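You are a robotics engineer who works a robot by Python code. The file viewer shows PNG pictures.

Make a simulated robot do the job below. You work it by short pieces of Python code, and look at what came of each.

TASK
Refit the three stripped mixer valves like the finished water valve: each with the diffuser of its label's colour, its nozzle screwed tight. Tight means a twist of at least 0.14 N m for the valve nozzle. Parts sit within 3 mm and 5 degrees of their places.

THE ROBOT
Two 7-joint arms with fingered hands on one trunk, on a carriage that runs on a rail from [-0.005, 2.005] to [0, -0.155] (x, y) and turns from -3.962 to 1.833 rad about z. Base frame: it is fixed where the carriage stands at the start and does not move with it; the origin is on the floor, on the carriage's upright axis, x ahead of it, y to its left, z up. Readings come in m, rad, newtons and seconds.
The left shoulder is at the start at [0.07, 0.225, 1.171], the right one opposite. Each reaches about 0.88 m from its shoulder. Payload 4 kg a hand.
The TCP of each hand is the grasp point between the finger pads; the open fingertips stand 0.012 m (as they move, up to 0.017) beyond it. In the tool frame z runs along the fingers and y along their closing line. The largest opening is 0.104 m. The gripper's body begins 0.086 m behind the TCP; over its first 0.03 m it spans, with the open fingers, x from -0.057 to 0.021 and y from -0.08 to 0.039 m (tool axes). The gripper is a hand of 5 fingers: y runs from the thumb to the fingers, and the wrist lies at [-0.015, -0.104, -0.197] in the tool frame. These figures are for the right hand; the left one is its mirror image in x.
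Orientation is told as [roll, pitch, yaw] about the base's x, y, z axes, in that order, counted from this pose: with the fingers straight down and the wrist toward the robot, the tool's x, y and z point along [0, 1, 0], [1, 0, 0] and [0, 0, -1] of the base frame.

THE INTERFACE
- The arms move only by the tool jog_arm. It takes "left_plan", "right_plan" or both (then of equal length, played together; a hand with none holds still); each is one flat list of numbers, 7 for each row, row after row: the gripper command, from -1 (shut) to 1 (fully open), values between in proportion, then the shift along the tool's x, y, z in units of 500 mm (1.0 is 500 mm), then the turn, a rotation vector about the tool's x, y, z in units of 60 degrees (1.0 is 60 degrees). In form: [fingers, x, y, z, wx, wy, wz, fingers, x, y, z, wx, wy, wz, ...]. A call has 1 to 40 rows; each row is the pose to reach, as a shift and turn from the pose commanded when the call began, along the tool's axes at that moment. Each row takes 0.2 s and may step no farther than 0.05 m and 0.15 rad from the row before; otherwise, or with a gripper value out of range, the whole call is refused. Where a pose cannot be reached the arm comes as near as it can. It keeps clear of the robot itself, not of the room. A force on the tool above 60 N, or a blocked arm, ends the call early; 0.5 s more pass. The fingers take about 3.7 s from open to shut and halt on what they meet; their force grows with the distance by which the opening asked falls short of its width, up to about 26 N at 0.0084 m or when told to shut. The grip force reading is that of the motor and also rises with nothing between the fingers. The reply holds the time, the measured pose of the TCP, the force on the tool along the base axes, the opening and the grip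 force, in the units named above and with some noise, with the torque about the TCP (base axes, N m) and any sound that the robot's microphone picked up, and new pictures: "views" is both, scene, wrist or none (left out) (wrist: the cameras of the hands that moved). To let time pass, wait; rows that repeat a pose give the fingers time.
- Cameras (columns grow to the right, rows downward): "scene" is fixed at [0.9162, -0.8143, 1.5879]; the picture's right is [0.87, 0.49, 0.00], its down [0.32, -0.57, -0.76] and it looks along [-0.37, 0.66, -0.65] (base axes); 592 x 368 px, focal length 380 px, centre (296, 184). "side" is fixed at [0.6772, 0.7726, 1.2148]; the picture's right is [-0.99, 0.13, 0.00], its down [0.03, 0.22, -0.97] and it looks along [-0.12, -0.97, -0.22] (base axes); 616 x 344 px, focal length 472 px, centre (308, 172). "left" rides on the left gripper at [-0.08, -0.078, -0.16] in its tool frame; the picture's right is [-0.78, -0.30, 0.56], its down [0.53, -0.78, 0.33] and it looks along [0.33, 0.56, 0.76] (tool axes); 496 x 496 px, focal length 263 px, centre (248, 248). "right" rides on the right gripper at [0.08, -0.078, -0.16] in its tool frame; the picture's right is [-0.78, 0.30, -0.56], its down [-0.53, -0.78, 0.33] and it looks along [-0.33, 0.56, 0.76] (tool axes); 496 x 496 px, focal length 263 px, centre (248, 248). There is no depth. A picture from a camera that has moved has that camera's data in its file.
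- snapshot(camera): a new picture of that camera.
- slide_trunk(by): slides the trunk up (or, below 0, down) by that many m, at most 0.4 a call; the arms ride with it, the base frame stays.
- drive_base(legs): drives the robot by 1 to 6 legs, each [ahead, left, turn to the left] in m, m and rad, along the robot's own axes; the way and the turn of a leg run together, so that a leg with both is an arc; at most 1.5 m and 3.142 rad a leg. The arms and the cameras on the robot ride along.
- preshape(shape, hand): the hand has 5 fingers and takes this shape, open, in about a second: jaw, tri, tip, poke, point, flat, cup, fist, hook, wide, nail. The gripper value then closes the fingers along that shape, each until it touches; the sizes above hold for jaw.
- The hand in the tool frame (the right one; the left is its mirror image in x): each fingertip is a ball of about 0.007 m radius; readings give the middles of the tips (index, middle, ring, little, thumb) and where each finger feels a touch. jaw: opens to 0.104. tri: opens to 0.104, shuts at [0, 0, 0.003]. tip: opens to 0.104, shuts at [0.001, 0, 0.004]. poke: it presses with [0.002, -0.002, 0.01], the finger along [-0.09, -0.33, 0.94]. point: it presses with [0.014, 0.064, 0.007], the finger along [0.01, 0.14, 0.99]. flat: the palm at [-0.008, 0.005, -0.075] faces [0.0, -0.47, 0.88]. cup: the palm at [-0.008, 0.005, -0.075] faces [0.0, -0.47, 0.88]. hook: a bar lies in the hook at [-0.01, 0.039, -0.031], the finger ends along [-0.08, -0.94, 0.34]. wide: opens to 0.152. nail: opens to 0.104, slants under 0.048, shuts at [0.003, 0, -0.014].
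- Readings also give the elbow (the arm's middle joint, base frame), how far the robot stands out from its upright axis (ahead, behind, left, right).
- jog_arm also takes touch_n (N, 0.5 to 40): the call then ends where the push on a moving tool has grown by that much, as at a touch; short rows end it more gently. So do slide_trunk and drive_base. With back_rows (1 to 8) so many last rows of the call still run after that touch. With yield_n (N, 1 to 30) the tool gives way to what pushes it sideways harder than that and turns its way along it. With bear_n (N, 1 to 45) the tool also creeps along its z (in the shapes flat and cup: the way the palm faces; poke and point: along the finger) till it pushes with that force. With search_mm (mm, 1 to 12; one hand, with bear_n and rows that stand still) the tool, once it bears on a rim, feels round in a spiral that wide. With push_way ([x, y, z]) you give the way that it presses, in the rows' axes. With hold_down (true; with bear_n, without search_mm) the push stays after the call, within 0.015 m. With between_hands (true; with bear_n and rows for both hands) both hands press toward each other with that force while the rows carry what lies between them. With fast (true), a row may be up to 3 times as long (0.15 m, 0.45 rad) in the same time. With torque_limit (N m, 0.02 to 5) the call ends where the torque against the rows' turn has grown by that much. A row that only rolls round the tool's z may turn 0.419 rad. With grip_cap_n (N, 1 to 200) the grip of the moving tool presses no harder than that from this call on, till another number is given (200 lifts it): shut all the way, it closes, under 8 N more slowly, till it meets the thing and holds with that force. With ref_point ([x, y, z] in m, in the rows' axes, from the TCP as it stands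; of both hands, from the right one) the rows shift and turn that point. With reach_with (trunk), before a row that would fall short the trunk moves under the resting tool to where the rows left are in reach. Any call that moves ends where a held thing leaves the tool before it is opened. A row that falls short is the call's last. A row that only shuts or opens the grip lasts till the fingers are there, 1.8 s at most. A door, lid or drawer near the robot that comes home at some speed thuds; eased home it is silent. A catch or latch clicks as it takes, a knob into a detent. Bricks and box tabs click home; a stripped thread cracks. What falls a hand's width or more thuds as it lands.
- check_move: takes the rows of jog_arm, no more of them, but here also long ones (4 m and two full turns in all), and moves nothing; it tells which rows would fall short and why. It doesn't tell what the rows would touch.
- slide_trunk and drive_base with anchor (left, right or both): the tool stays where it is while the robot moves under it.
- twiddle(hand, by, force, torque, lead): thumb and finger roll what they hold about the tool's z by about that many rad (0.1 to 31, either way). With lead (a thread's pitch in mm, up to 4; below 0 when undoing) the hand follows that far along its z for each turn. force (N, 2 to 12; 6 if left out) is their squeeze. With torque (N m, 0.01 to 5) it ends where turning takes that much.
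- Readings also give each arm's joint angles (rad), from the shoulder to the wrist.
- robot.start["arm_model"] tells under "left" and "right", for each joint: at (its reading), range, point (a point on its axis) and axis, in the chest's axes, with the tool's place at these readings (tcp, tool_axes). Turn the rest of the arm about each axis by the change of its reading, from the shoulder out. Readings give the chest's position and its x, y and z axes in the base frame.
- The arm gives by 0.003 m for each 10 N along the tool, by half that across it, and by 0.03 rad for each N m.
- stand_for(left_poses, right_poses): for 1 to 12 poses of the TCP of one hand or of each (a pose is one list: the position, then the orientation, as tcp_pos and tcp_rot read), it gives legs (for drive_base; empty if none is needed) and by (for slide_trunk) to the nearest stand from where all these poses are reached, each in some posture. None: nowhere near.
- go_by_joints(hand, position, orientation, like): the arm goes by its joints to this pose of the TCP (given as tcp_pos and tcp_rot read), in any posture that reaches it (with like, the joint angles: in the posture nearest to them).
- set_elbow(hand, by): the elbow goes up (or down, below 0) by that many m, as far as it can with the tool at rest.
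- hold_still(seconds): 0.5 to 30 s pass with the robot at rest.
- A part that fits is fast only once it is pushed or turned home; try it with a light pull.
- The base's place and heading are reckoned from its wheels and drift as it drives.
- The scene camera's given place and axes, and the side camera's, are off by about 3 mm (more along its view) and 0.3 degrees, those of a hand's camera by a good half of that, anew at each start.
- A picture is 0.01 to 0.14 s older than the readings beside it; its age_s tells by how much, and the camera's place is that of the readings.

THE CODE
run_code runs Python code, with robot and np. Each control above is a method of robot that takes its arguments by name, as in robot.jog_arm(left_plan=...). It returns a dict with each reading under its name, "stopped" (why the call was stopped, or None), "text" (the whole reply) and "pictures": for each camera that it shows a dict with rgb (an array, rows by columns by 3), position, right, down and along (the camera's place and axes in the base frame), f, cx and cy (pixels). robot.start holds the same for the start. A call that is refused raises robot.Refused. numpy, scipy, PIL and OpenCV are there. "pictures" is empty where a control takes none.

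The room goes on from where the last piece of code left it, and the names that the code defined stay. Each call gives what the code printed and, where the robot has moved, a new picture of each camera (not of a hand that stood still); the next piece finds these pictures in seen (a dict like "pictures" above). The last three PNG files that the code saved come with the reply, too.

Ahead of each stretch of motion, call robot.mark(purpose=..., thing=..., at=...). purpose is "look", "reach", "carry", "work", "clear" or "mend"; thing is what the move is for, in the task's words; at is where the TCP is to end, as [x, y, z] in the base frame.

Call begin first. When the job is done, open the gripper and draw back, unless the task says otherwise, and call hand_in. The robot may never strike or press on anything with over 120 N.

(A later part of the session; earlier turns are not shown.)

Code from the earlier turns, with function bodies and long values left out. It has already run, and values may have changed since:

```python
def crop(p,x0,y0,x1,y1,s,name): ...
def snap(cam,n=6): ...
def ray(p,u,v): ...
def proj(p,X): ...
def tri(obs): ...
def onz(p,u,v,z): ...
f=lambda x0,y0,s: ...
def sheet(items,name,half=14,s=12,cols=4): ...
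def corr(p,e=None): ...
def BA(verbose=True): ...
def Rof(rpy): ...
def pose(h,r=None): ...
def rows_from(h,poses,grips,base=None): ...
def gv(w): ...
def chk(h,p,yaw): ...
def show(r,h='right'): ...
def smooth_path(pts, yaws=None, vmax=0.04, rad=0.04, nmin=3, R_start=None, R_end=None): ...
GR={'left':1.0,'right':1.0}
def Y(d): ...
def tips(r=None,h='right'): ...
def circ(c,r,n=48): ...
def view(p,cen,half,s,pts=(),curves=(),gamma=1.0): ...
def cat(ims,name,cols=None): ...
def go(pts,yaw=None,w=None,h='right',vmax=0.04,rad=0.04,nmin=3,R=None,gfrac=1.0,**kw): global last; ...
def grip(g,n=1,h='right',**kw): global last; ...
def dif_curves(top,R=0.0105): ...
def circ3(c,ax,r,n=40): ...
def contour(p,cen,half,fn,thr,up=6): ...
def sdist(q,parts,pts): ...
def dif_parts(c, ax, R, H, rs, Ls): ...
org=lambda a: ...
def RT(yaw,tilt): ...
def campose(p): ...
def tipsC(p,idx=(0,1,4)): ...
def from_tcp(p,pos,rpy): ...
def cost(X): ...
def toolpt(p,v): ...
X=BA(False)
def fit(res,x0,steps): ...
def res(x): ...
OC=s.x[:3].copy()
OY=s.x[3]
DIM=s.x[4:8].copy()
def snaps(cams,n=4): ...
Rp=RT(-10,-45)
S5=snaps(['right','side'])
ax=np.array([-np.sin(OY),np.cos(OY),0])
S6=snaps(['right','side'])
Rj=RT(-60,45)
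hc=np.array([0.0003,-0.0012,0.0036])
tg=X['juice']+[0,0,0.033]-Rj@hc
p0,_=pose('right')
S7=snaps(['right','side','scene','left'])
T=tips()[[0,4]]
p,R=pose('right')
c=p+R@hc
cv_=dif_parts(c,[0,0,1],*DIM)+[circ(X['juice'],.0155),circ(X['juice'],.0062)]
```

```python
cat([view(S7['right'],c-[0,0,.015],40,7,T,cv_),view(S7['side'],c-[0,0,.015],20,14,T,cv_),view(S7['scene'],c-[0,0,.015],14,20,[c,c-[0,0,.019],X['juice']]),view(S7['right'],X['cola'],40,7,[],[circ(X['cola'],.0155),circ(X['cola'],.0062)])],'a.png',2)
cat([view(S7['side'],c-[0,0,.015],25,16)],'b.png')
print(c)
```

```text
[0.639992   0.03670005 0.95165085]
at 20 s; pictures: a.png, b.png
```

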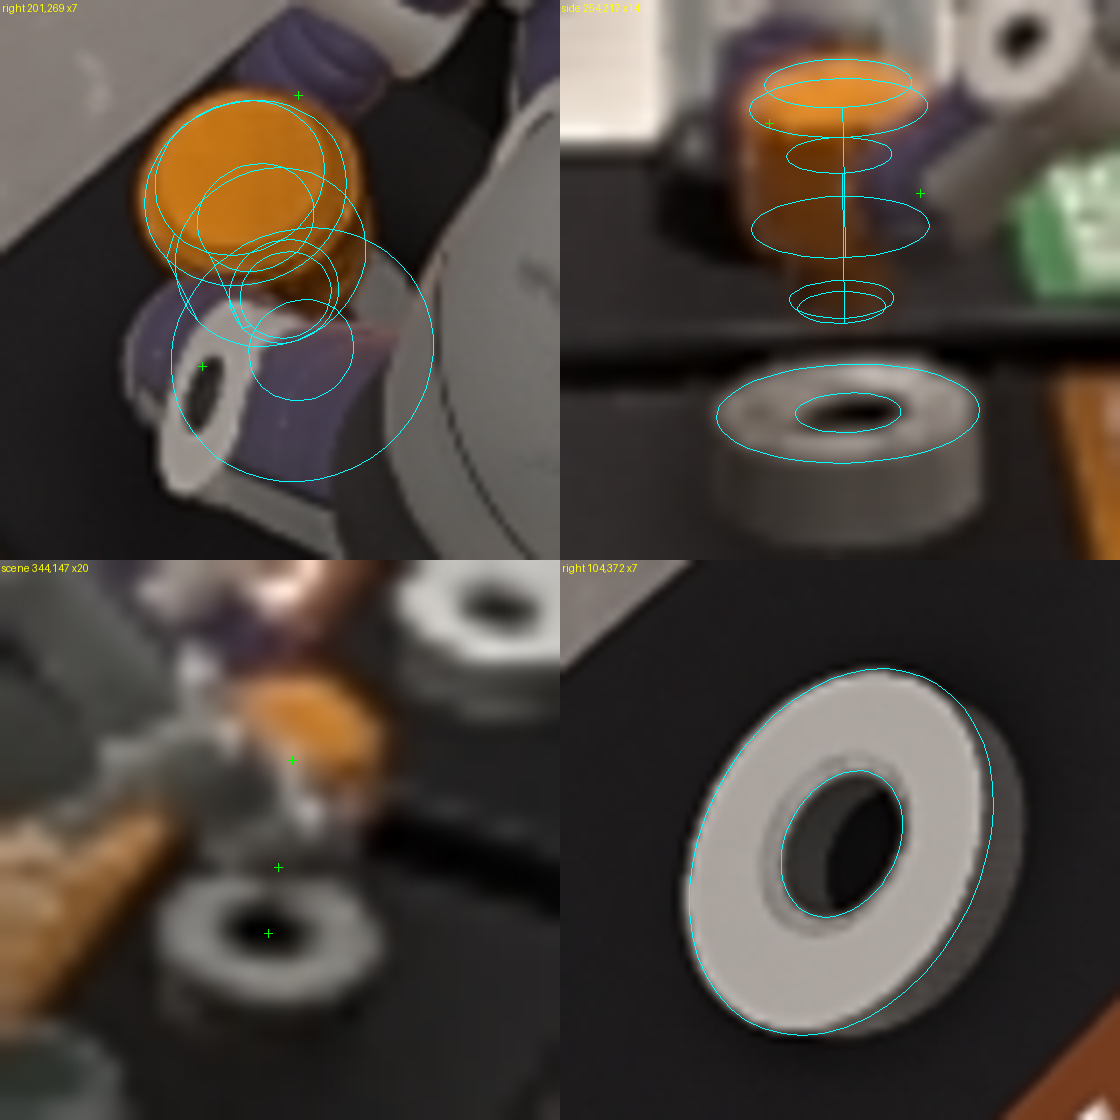

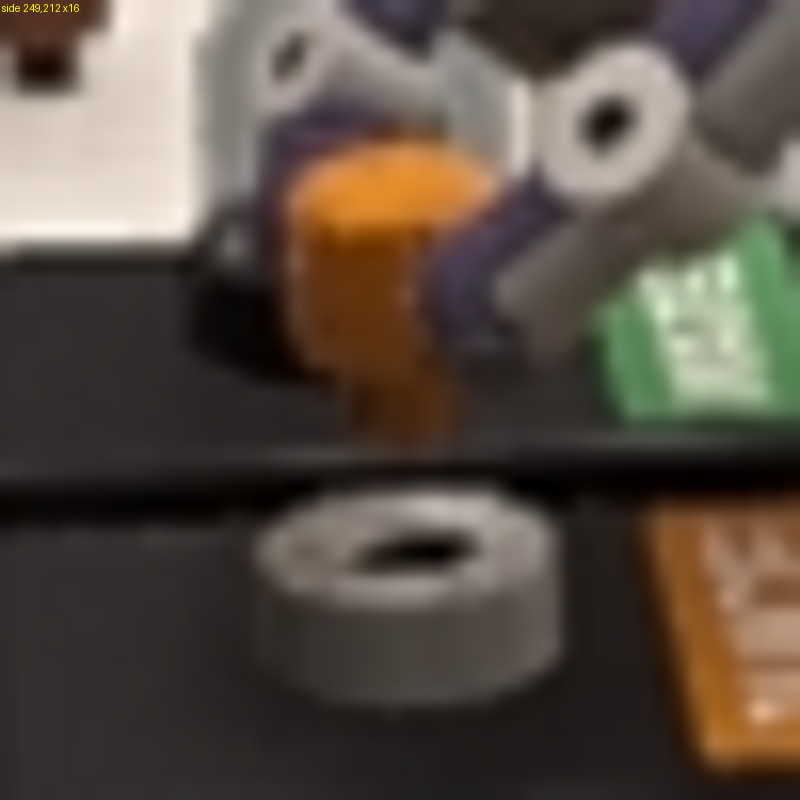

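```python
p,R=pose('right');d=np.array([-0.0006,0.0016,0])
go([p+d+[0,0,-0.006],p+d+[0,0,-0.0235]],R=Rj,vmax=0.004,touch_n=3)
S8=snaps(['right','side'])
p,R=pose('right');c=p+R@hc;print(c)
cat([view(S8['right'],c,40,7),view(S8['side'],c,20,14)],'a.png')
```

```text
{'right_tcp_pos': [0.6372, 0.0365, 0.9329], 'right_tcp_rot': [0.787, -0.004, -1.047], 'right_ft_force': [1.2, 0.1, 1.0], 'right_wrist_torque': [-0.06, 0.01, 0.01], 'right_gripper_width': 0.0159, 'right_finger_force': 6.5, 'right_shape': 'tip', 'right_fingertips': [[0.0003, 0.0136, 0.0039], [-0.0096, -0.002, -0.0594], [-0.0244, -0.0039, -0.0662], [-0.0375, -0.0054, -0.0691], [0.0002, -0.0179, 0.0033]], 'right_touch': [[0.0013, 0.0086, 0.003], None, None, None, [0.0, -0.011, 0.0024]], 'right_joint angles': [1.333, 0.168, -1.62, 1.606, 0.374, -1.674, 2.765], "right joints allow a turn about the tool's z of": [1.222, -2.443]} t 22.2 stopped stopped in row 9 (right hand): the force on the tool changed by as much as was asked; the commanded pose now lies on the row's line, as far along as the tool got
{'robot x, y, heading': [0.0015, -0.0014, 0.002], 'chest position': [-0.0002, 0.0004, 1.1708], 'heard': 'snap', 'stopped in row 9 (right hand)': "the force on the tool changed by as much as was asked; the commanded pose now lies on the row's line, as far along as the tool got"}
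cam-tcp [ 1.2 -0.6  0.7]
[0.63899567 0.03891223 0.93056619]
at 22 s; pictures: scene, right, side, a.png
```

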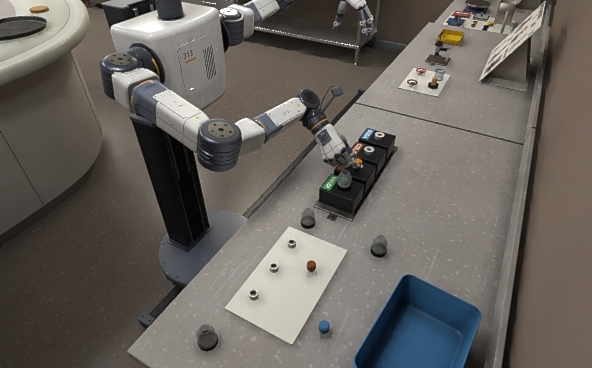

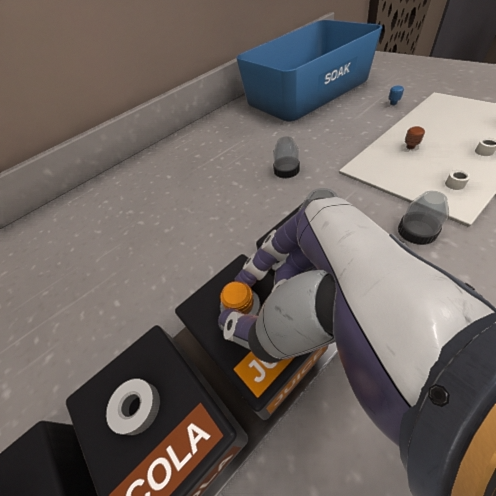

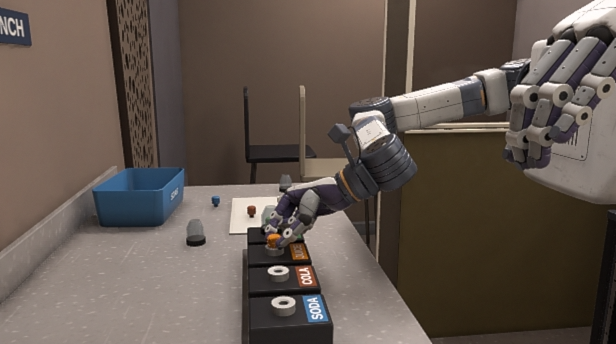

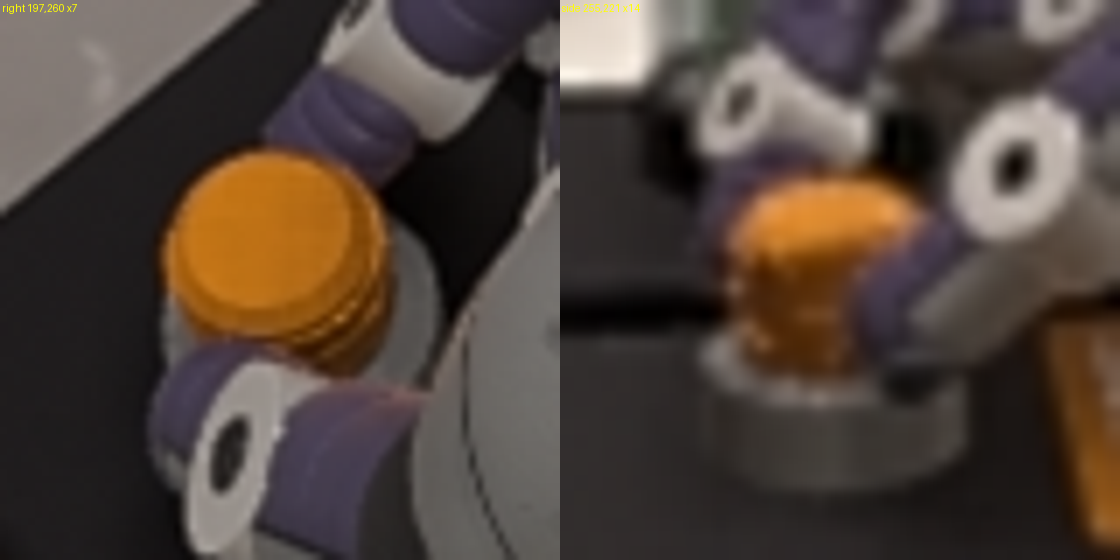

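```python
p,R=pose('right')
robot.mark(purpose='work',thing='orange diffuser',at=[float(x) for x in p])
dn=[float(x) for x in R.T@np.array([0,0,-1.])]
grip(-1,4,bear_n=6,push_way=dn)
pp,_=pose('right')
up=R.T@np.array([0,0,p[2]-pp[2]+0.0013])/0.5
last=robot.jog_arm(right_plan=[-1,*map(float,up*0.6),0,0,0]+[-1,*map(float,up),0,0,0]*3,views='none');show(last)
S8=snaps(['right','side'])
cat([view(S8['right'],c,40,7),view(S8['side'],c,20,14)],'a.png')
```

```text
{'right_tcp_pos': [0.6382, 0.037, 0.9312], 'right_tcp_rot': [0.791, -0.003, -1.046], 'right_ft_force': [0.3, -0.5, 6.0], 'right_mean force': [0.54, -0.4, 3.81], 'right_wrist_torque': [0.01, -0.05, 0.02], 'right_gripper_width': 0.0162, 'right_finger_force': 6.9, 'right_shape': 'tip', 'right_fingertips': [[0.0003, 0.0136, 0.0039], [-0.0096, -0.002, -0.0594], [-0.0244, -0.0039, -0.0662], [-0.0375, -0.0054, -0.0691], [0.0013, -0.0171, 0.0022]], 'right_touch': [[0.0011, 0.0095, 0.0042], None, None, None, [0.0009, -0.0119, 0.0028]], 'right_joint angles': [1.328, 0.168, -1.62, 1.604, 0.367, -1.67, 2.768], "right joints allow a turn about the tool's z of": [1.222, -2.443]} t 23.2 stopped None
{'robot x, y, heading': [0.0015, -0.0014, 0.002], 'chest position': [-0.0001, 0.0005, 1.171]}
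{'right_tcp_pos': [0.6382, 0.037, 0.9316], 'right_tcp_rot': [0.789, -0.004, -1.047], 'right_ft_force': [-0.1, -0.1, 3.6], 'right_mean force': [0.74, -0.47, 2.63], 'right_wrist_torque': [-0.02, -0.04, -0.02], 'right_gripper_width': 0.0162, 'right_finger_force': 7.1, 'right_shape': 'tip', 'right_fingertips': [[0.0003, 0.0136, 0.0039], [-0.0096, -0.002, -0.0594], [-0.0244, -0.0039, -0.0662], [-0.0375, -0.0054, -0.0691], [0.0013, -0.0171, 0.0022]], 'right_touch': [[0.0008, 0.0091, 0.0039], None, None, None, [0.0007, -0.0126, 0.0024]], 'right_joint angles': [1.33, 0.168, -1.618, 1.606, 0.368, -1.672, 2.765], "right joints allow a turn about the tool's z of": [1.222, -2.443]} t 24.1 stopped None
{'robot x, y, heading': [0.0015, -0.0014, 0.002], 'chest position': [0.0003, 0.0005, 1.1709]}
cam-tcp [-0.2 -0.7  2.8]
at 24 s; pictures: scene, side, a.png
```

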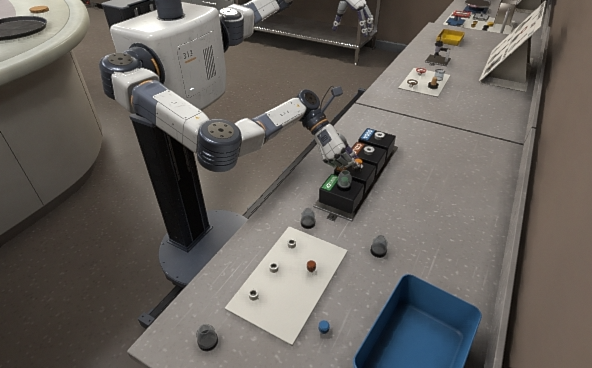

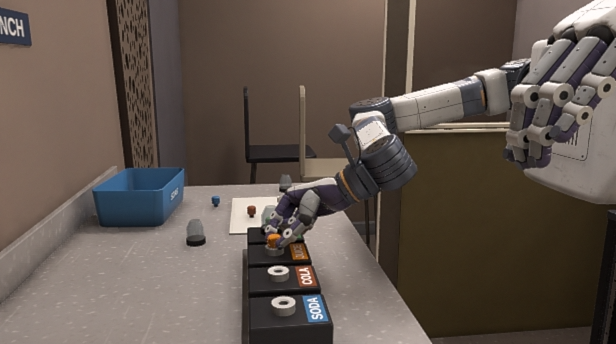

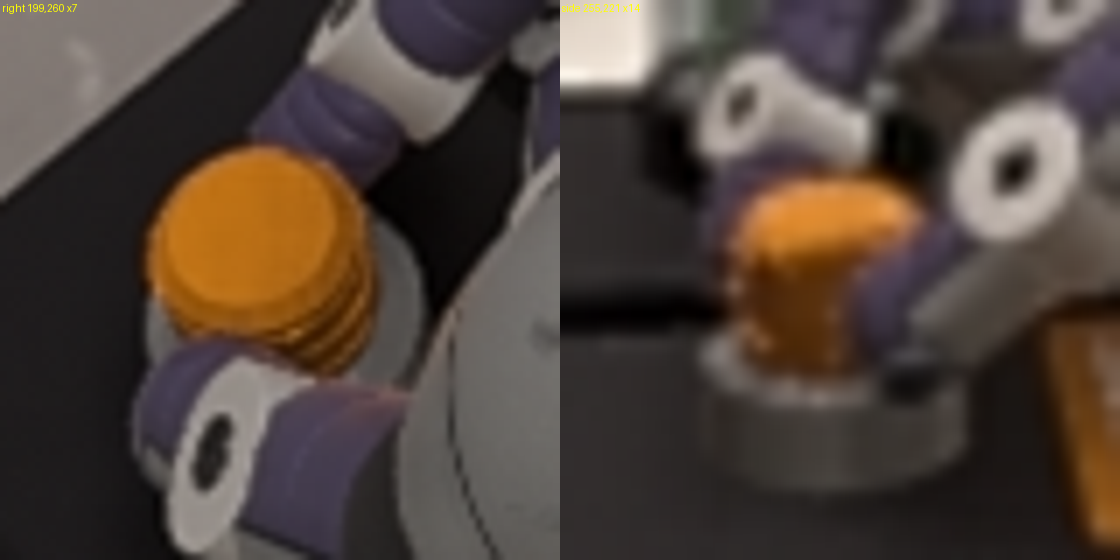

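```python
def nudge(d,n=2,hold=2,**kw):
    global last
    p,R=pose('right');v=R.T@np.array(d)/0.5;rows=[]
    for k in range(1,n+1+hold): rows+=[GR['right'],*map(float,v*min(1,k/n)),0,0,0]
    last=robot.jog_arm(right_plan=rows,views='none',**kw);show(last);return last
nudge([0,0,0.004])
S8=snaps(['right','side'])
cat([view(S8['right'],c,40,7),view(S8['side'],c,20,14)],'a.png')
```

```text
{'right_tcp_pos': [0.6381, 0.0361, 0.9338], 'right_tcp_rot': [0.789, -0.002, -1.048], 'right_ft_force': [-0.4, 0.4, -4.2], 'right_mean force': [0.29, 0.71, -2.6], 'right_wrist_torque': [0.0, -0.03, -0.02], 'right_gripper_width': 0.0159, 'right_finger_force': 7.3, 'right_shape': 'tip', 'right_fingertips': [[0.0003, 0.0136, 0.0039], [-0.0096, -0.002, -0.0594], [-0.0244, -0.0039, -0.0662], [-0.0375, -0.0054, -0.0691], [-0.0002, -0.0171, 0.0037]], 'right_touch': [[-0.0001, 0.0095, 0.004], None, None, None, [-0.0004, -0.0117, 0.0032]], 'right_joint angles': [1.332, 0.168, -1.613, 1.607, 0.374, -1.676, 2.758], "right joints allow a turn about the tool's z of": [1.222, -2.443]} t 25.0 stopped None
{'robot x, y, heading': [0.0015, -0.0014, 0.002], 'chest position': [-0.0, -0.0004, 1.1716]}
cam-tcp [0.8 0.  1.4]
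at 25 s; pictures: scene, side, a.png
```

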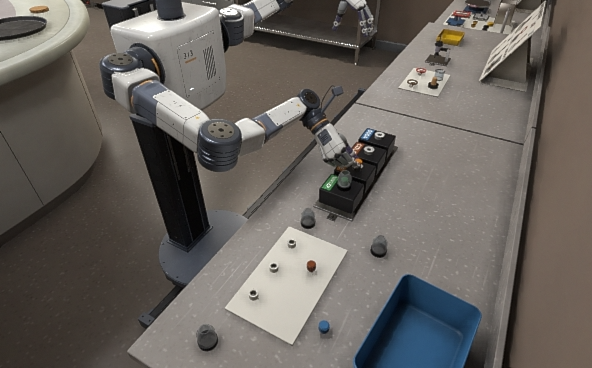

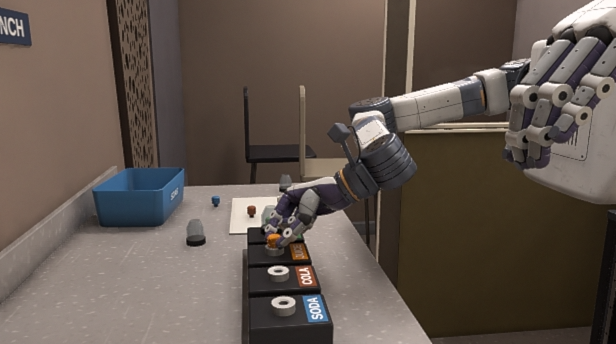

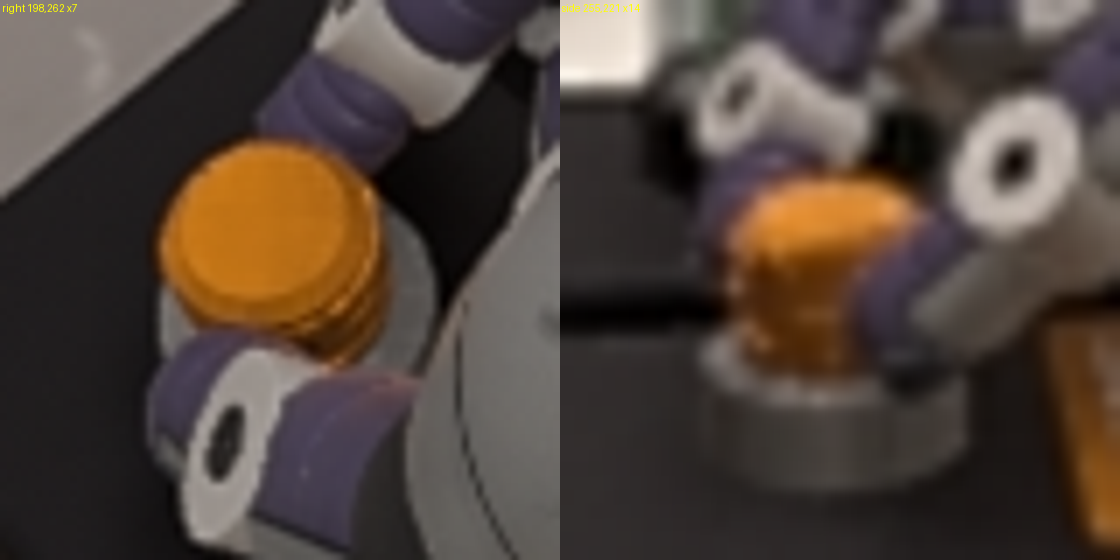

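```python
p,R=pose('right')
robot.mark(purpose='clear',thing='orange diffuser',at=[float(p[0]),float(p[1]),1.01])
grip(gv(0.046),1)
tg=np.array([0.6745,-0.3147,0.8777])
robot.mark(purpose='reach',thing='brown diffuser',at=[float(x) for x in tg])
go([p+[0,0,0.085],[tg[0],tg[1],1.0],tg+[0,0,0.04]],yaw=0,rad=0.05)
S9=snaps(['right','side'])
def dcur(c): return [circ(np.array(c)+[0,0,.009],.009),circ(np.array(c)+[0,0,.006],.011),circ(np.array(c)-[0,0,.009],.011),circ(np.array(c)-[0,0,.019],.0055)]
cb=X['brown']-[0,0,0.0085];T=tips()[[0,4]]
cat([view(S9['right'],cb+[0,0,.01],56,5,T,dcur(cb)),view(S9['side'],cb+[0,0,.02],28,10,T,dcur(cb)),view(S9['side'],X['juice']+[0,0,.02],28,10,[],[])],'a.png')
```

```text
{'right_tcp_pos': [0.6383, 0.0366, 0.9342], 'right_tcp_rot': [0.787, -0.003, -1.049], 'right_ft_force': [-0.3, 0.8, 0.6], 'right_mean force': [-0.05, 0.33, -1.12], 'right_wrist_torque': [0.02, -0.01, -0.03], 'right_gripper_width': 0.0445, 'right_finger_force': 0.1, 'right_shape': 'tip', 'right_fingertips': [[0.0002, 0.0294, 0.0045], [-0.009, -0.0042, -0.0464], [-0.0251, -0.0066, -0.0557], [-0.0372, -0.0079, -0.0626], [0.0003, -0.0319, 0.0033]], 'right_joint angles': [1.333, 0.169, -1.613, 1.609, 0.374, -1.676, 2.759], "right joints allow a turn about the tool's z of": [1.222, -2.443]} t 26.7 stopped None
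{'robot x, y, heading': [0.0015, -0.0014, 0.002], 'chest position': [-0.0004, -0.0005, 1.1717]}
{'right_tcp_pos': [0.6756, -0.3141, 0.9179], 'right_tcp_rot': [0.003, 0.001, 0.003], 'right_ft_force': [0.0, 0.4, 0.0], 'right_wrist_torque': [0.02, 0.0, -0.04], 'right_gripper_width': 0.0445, 'right_finger_force': 0.0, 'right_shape': 'tip', 'right_fingertips': [[0.0002, 0.0294, 0.0045], [-0.009, -0.0042, -0.0464], [-0.0251, -0.0066, -0.0557], [-0.0363, -0.0079, -0.0625], [0.0003, -0.0319, 0.0033]], 'right_joint angles': [1.534, 0.915, -1.682, 1.478, 1.143, -0.902, 0.735], "right joints allow a turn about the tool's z of": [2.094, -1.571]} t 31.0 stopped None
{'robot x, y, heading': [0.0015, -0.0014, 0.002], 'chest position': [-0.0001, 0.0007, 1.1703]}
cam-tcp [-0.7  1.6 -0.9]
at 31 s; pictures: scene, right, side, a.png
```

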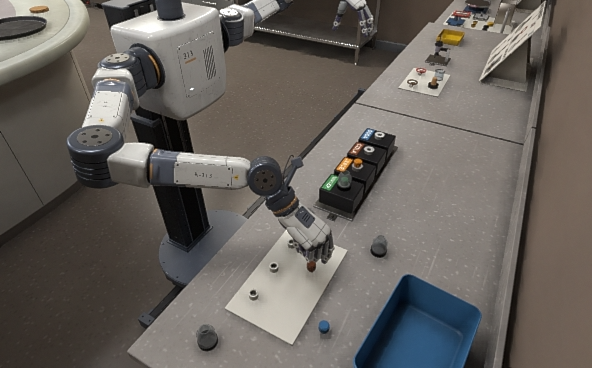

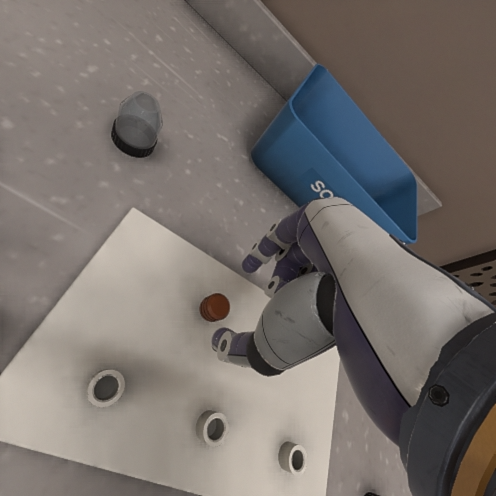

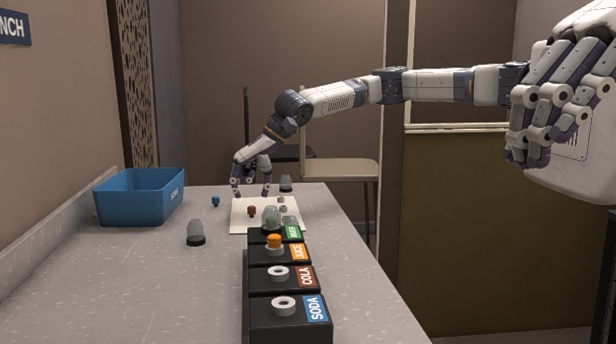

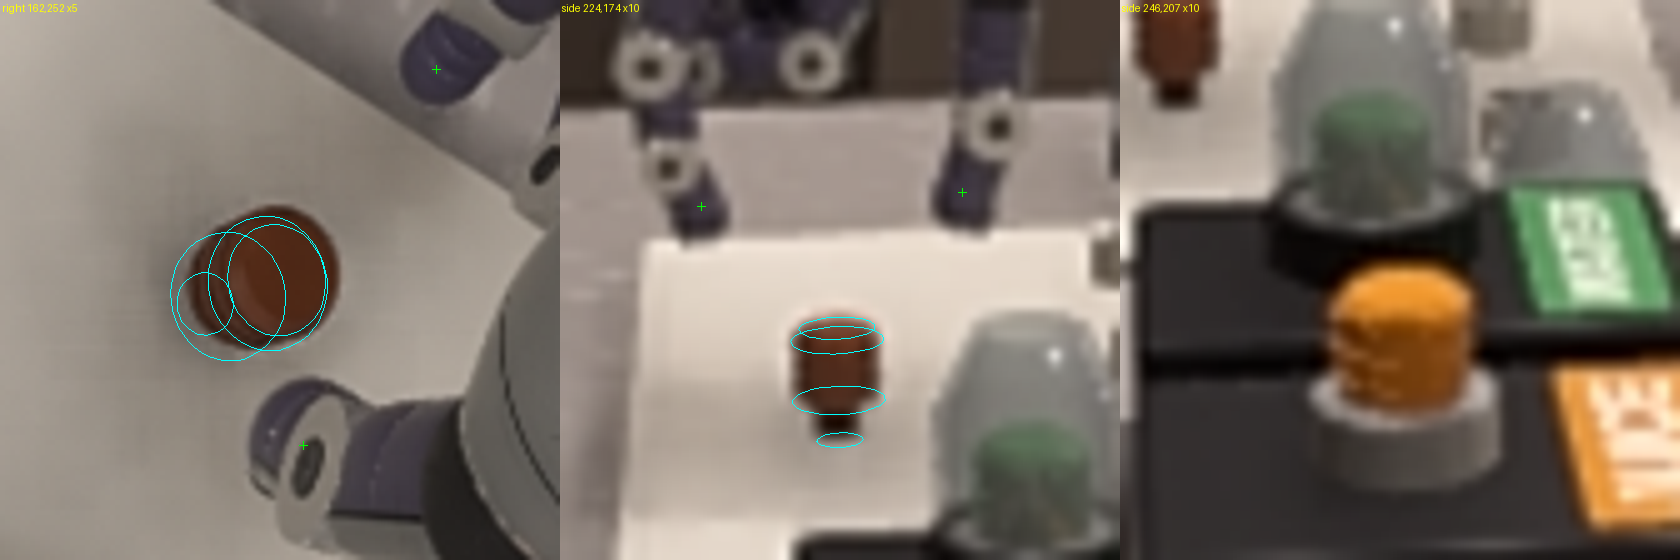

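```python
DIM=np.array([0.0109,0.018,0.006,0.010])
def shifted(p,d):
    q=corr(p);q['position']=q['position']+d;return q
red=lambda a:(a[...,0]-a[...,1])/(a.sum(-1)+1)
def rel_fit(S,cguess,fn,thr,thr_s,tip_uv,extra=()):
    ch=contour(S['right'],cguess,28,fn,thr);cs=contour(S['side'],cguess,12,fn,thr_s)
    Ti=tips()[0];qs=corr(S['side'])
    def res(x):
        pp=dif_parts(x[:3],[0,0,1],*DIM);d=x[3:6]
        r=[sdist(shifted(S['right'],d),pp,ch)-x[6],sdist(qs,pp,cs)-x[7],(proj(qs,Ti+d)-tip_uv)*3,(x[:3]-cguess)/0.001,d/0.002,[x[6]/0.15]]
        for P_,u,v in extra: r.append((proj(shifted(S['right'],d),P_)-[u,v])*1.2)
        return np.concatenate(r)
    s=fit(res,[*cguess,0,0,0,0,0],[5e-5]*6+[.02,.02])
    print('dif',np.round(s.x[:3],4),'true-reading',np.round(s.x[3:6]*1e3,1),'bias',np.round(s.x[6:],2),'=> in reading frame',np.round(s.x[:3]-s.x[3:6],4))
    return s.x
x=rel_fit(S9,cb,red,0.15,0.12,np.array([224+141/10,174+212/10]))
cat([view(S9['right'],X['m2'],16,12,[X['m2'],X['m2']-x[3:6]]),view(S9['right_raw'],X['m2'],16,12,[X['m2']]),view(S9['right'],cb,24,8,[],dcur(x[:3]-x[3:6])),view(S9['side'],T[0],12,16,[T[0],T[0]+x[3:6]])],'a.png')
```

```text
dif [ 0.6749 -0.315   0.8735] true-reading [-1.6  0.9 -1.1] bias [0.99 0.94] => in reading frame [ 0.6765 -0.3159  0.8745]
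at 31 s; pictures: a.png
```

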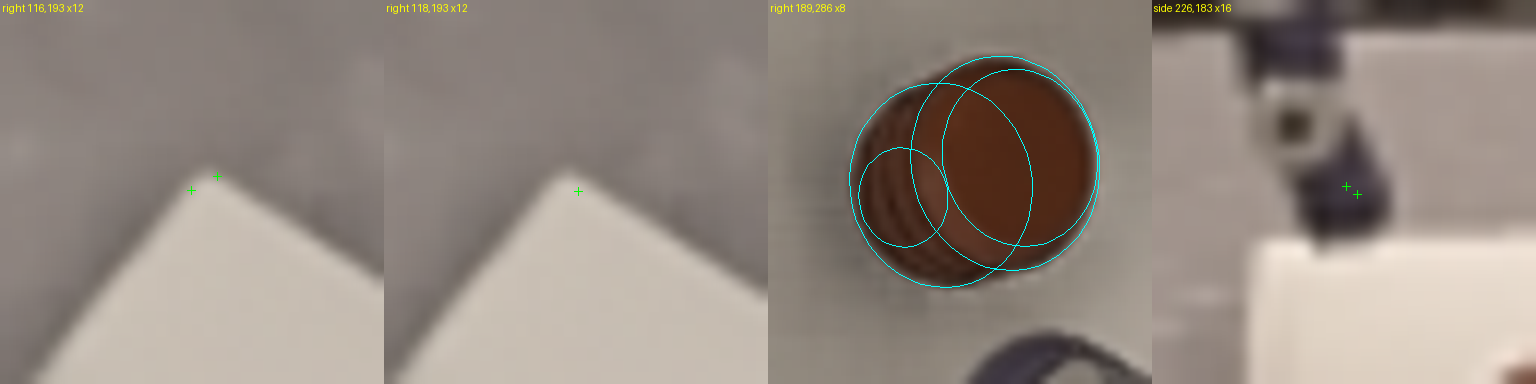

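```python
go([[0.6765,-0.3155,0.8795]],yaw=0,vmax=0.008)
S10=snaps(['right','side'])
cb=np.array([0.676,-0.3155,0.8753]);T=tips()[[0,4]];print(T)
cat([view(S10['right'],cb,56,6,T,dcur(cb)),view(S10['side'],cb,24,14,T,[])],'a.png')
```

```text
{'right_tcp_pos': [0.6766, -0.3136, 0.8788], 'right_tcp_rot': [0.003, 0.001, 0.003], 'right_ft_force': [-0.2, -0.5, -0.4], 'right_wrist_torque': [0.02, -0.01, 0.01], 'right_gripper_width': 0.0445, 'right_finger_force': 0.0, 'right_shape': 'tip', 'right_fingertips': [[0.0002, 0.0294, 0.0045], [-0.009, -0.0042, -0.0464], [-0.0251, -0.0066, -0.0557], [-0.0363, -0.0079, -0.0625], [0.0003, -0.0319, 0.0033]], 'right_joint angles': [1.461, 0.901, -1.688, 1.449, 1.091, -0.838, 0.763], "right joints allow a turn about the tool's z of": [2.094, -1.571]} t 32.9 stopped None
{'robot x, y, heading': [0.0015, -0.0014, 0.002], 'chest position': [-0.0001, 0.0007, 1.1703]}
cam-tcp [-0.9 -1.8  1.7]
[[ 0.70599471 -0.31329832  0.87427122]
 [ 0.64469593 -0.31338581  0.87553282]]
at 33 s; pictures: scene, right, side, a.png
```

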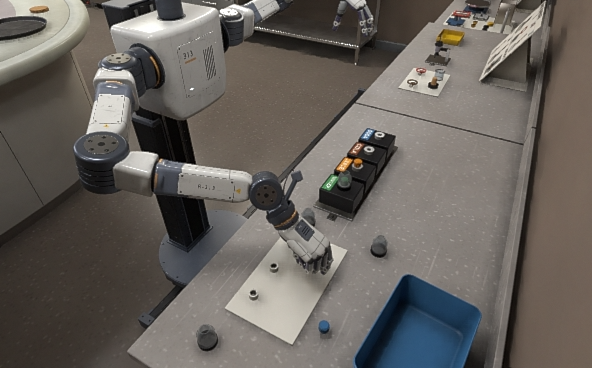

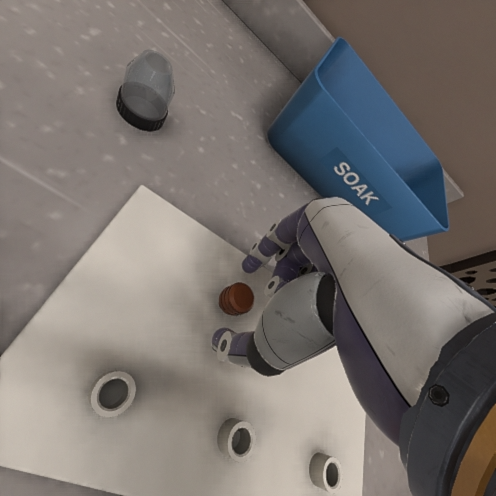

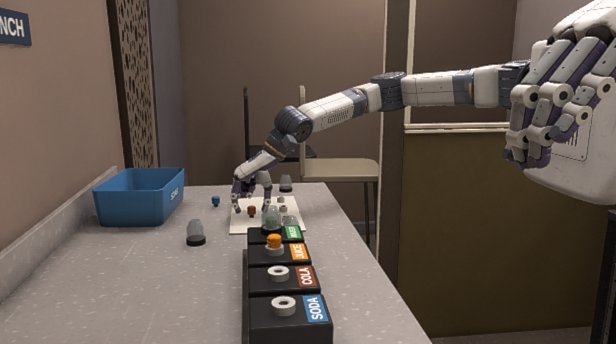

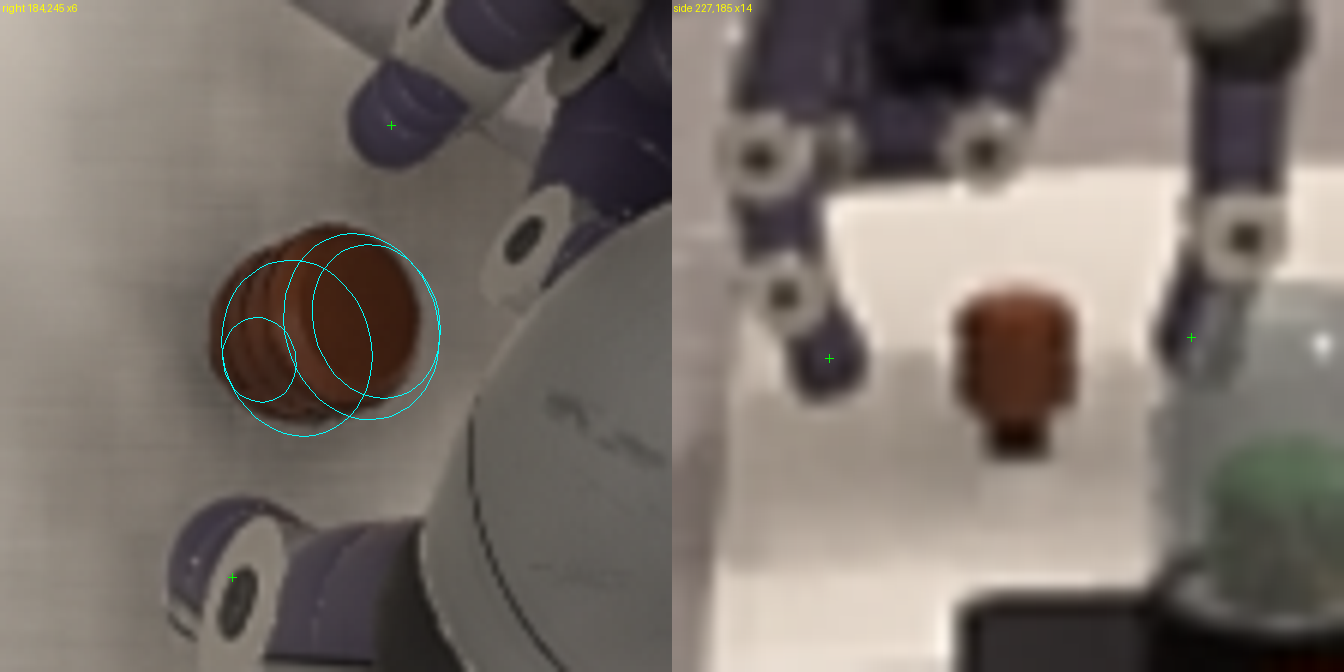

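```python
grip(-1,2,grip_cap_n=7)
S11=snaps(['right','side'])
T=tips()[[0,4]];p,R=pose('right');c=p+R@hc
cat([view(S11['right'],cb,56,6,T,dcur(c)),view(S11['side'],cb,24,14,T,[])],'a.png')
```

```text
{'right_tcp_pos': [0.6765, -0.3139, 0.8788], 'right_tcp_rot': [0.003, 0.001, 0.003], 'right_ft_force': [-0.2, 0.6, 0.2], 'right_mean force': [-0.05, -0.06, 0.18], 'right_wrist_torque': [-0.01, -0.03, -0.02], 'right_gripper_width': 0.0141, 'right_finger_force': 2.9, 'right_shape': 'tip', 'right_fingertips': [[0.0011, 0.0121, 0.0037], [-0.0077, -0.0039, -0.0546], [-0.0248, -0.0069, -0.0621], [-0.0359, -0.008, -0.0679], [0.0005, -0.0192, 0.0026]], 'right_touch': [[0.001, 0.0072, 0.0036], None, None, None, [0.0008, -0.014, 0.0022]], 'right_joint angles': [1.461, 0.901, -1.688, 1.449, 1.091, -0.838, 0.763], "right joints allow a turn about the tool's z of": [2.094, -1.571]} t 34.8 stopped None
{'robot x, y, heading': [0.0015, -0.0014, 0.002], 'chest position': [-0.0001, 0.0007, 1.1703]}
cam-tcp [-0.8 -1.7  1.6]
at 35 s; pictures: scene, right, side, a.png
```

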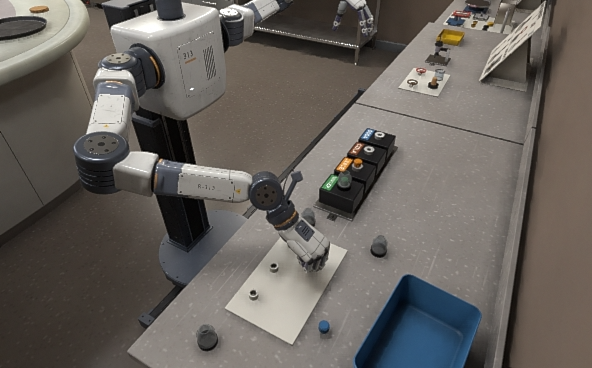

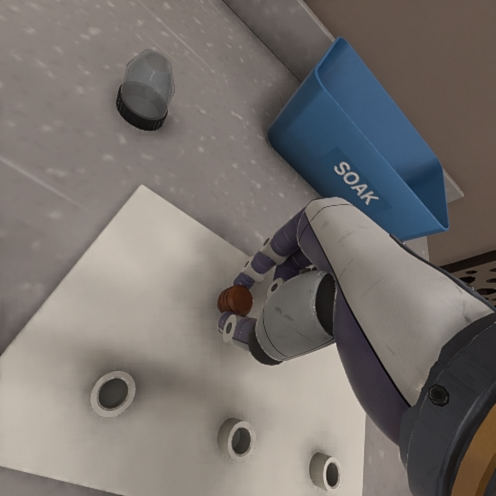

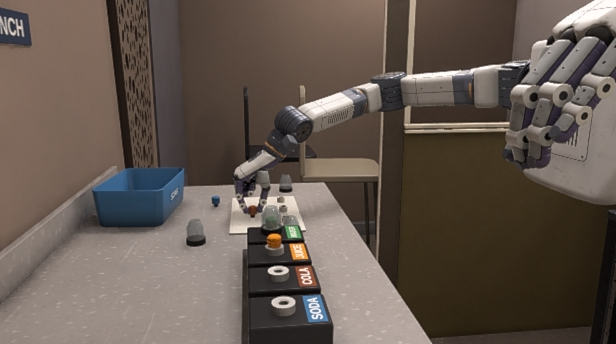

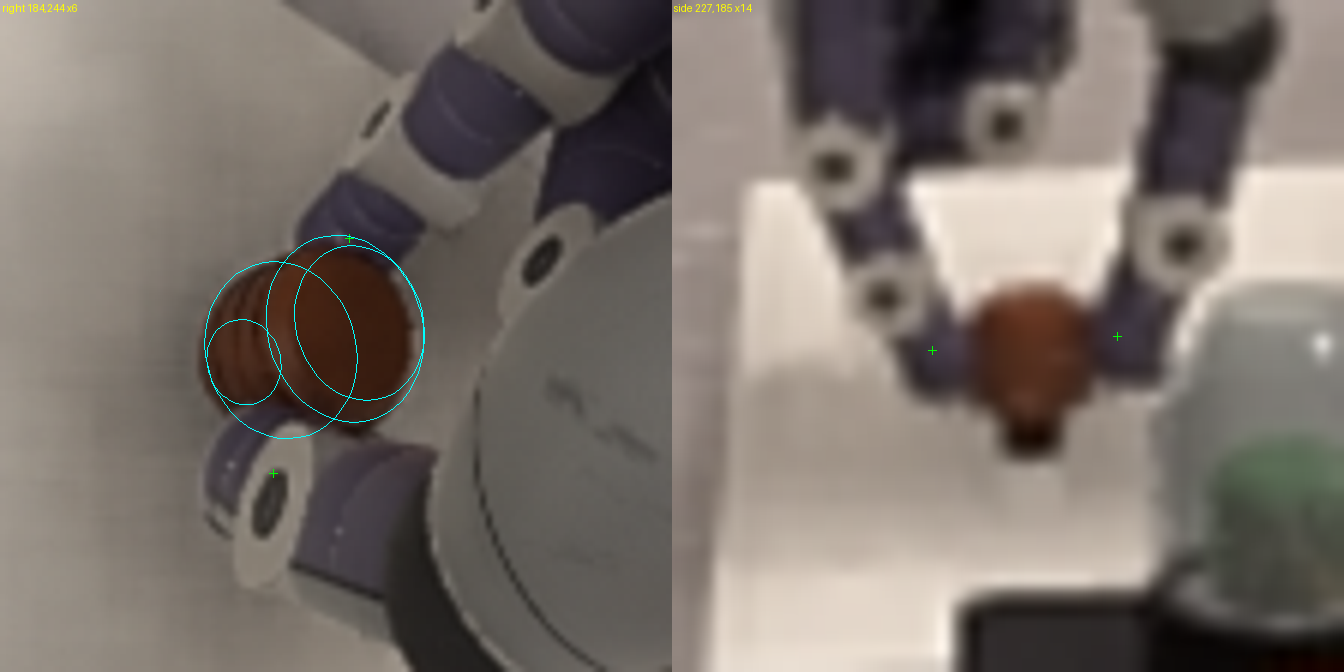

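```python
hc=np.array([0.0009,-0.0034,0.004]);Rc=Y(22)
tg=X['cola']+[0,0,0.031]-Rc@hc
robot.mark(purpose='carry',thing='brown diffuser',at=[float(x) for x in tg-[0,0,0.022]])
p0,_=pose('right')
go([[p0[0],p0[1],1.005],[tg[0]+0.005,tg[1],1.005],tg],R=Rc,rad=0.06)
S12=snaps(['right','side','scene'])
T=tips()[[0,4]];p,R=pose('right');c=p+R@hc;print(c)
def boss(k): return [circ(X[k],.0155),circ(X[k],.0062)]
cv_=dcur(c)+boss('cola')
cat([view(S12['right'],c-[0,0,.015],40,8,T,cv_),view(S12['side'],c-[0,0,.015],20,16,T,cv_),view(S12['right'],c-[0,0,.015],40,8,gamma=0.7),view(S12['scene'],c-[0,0,.015],16,20,[c,c-[0,0,.019],X['cola']])],'a.png',2)
```

```text
{'right_tcp_pos': [0.6438, 0.1313, 0.9532], 'right_tcp_rot': [-0.002, 0.0, 0.376], 'right_ft_force': [0.2, -0.6, -0.1], 'right_wrist_torque': [-0.04, -0.01, 0.01], 'right_gripper_width': 0.0109, 'right_finger_force': 3.3, 'right_shape': 'tip', 'right_fingertips': [[0.0017, 0.012, 0.0048], [-0.0077, -0.0039, -0.0546], [-0.0247, -0.0058, -0.0603], [-0.0372, -0.0067, -0.0675], [0.0, -0.0194, 0.0039]], 'right_touch': [[0.0012, 0.0061, 0.005], None, None, None, [0.0005, -0.0141, 0.0043]], 'right_joint angles': [1.588, 0.005, -1.662, 1.183, 1.107, -1.072, 0.949], "right joints allow a turn about the tool's z of": [1.047, -1.222]} t 39.8 stopped None
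{'robot x, y, heading': [0.0015, -0.0014, 0.002], 'chest position': [-0.0, 0.0007, 1.1708]}
cam-tcp [-1.6 -1.6  1.4]
[0.64030998 0.13088119 0.94919821]
at 40 s; pictures: scene, right, side, a.png
```

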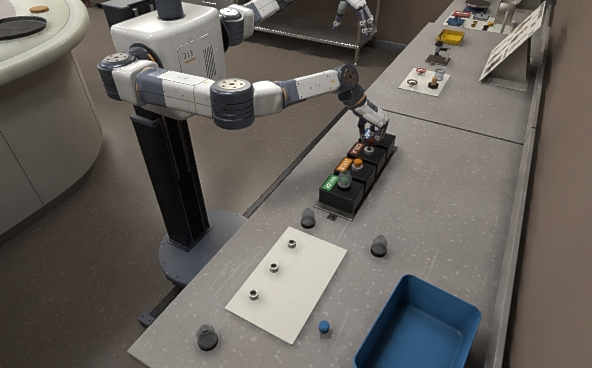

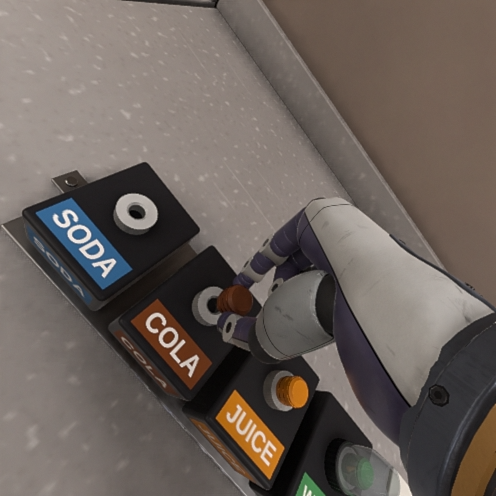

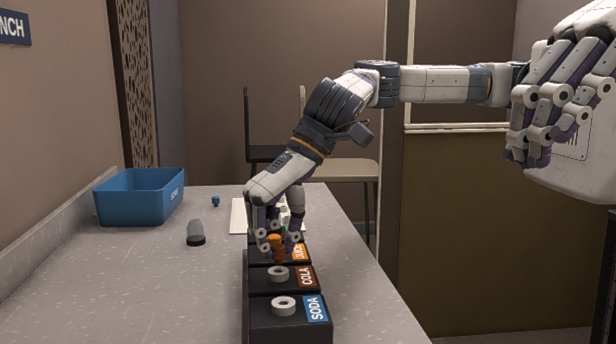

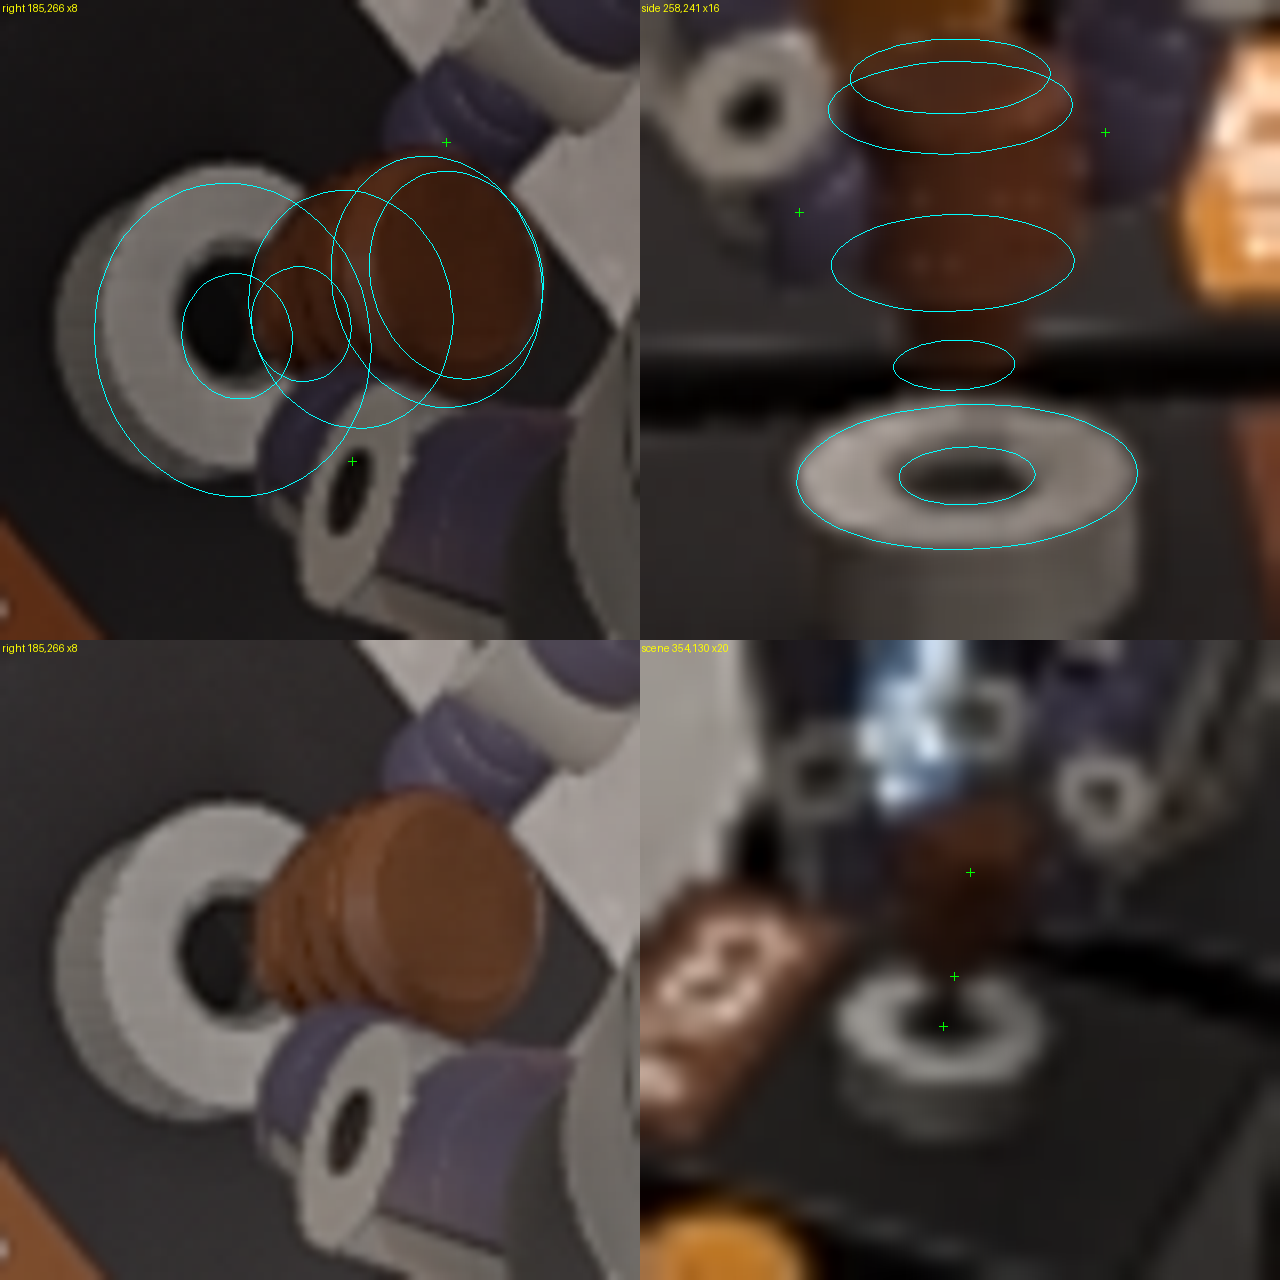

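```python
p,R=pose('right');d=np.array([0.0002,0.0021,0])
go([p+d+[0,0,-0.005],p+d+[0,0,-0.0235]],R=R,vmax=0.004,touch_n=4,grip_cap_n=9)
S13=snaps(['right','side'])
p,R=pose('right');c=p+R@hc;print(c)
cat([view(S13['right'],c,40,7,gamma=.7),view(S13['side'],c,20,14,gamma=.7)],'a.png')
```

```text
{'right_tcp_pos': [0.6431, 0.1349, 0.933], 'right_tcp_rot': [-0.002, 0.0, 0.377], 'right_ft_force': [0.2, -0.2, 0.3], 'right_wrist_torque': [0.04, 0.02, 0.0], 'right_gripper_width': 0.0134, 'right_finger_force': 9.0, 'right_shape': 'tip', 'right_fingertips': [[0.0011, 0.0111, 0.0052], [-0.0084, -0.0025, -0.0573], [-0.0255, -0.0042, -0.0652], [-0.0373, -0.0064, -0.0699], [0.0007, -0.0184, 0.0026]], 'right_touch': [[0.0009, 0.0075, 0.0041], None, None, None, [0.0007, -0.0146, 0.003]], 'right_joint angles': [1.552, -0.005, -1.674, 1.169, 1.073, -1.049, 0.962], "right joints allow a turn about the tool's z of": [0.873, -1.222]} t 42.5 stopped stopped in row 9 (right hand): the force on the tool changed by as much as was asked; the commanded pose now lies on the row's line, as far along as the tool got
{'robot x, y, heading': [0.0015, -0.0014, 0.002], 'chest position': [-0.0003, 0.0006, 1.1708], 'heard': 'snap', 'stopped in row 9 (right hand)': "the force on the tool changed by as much as was asked; the commanded pose now lies on the row's line, as far along as the tool got"}
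cam-tcp [ 0.7 -1.6  0.9]
[0.6396104  0.1344777  0.92899821]
at 42 s; pictures: scene, right, side, a.png
```

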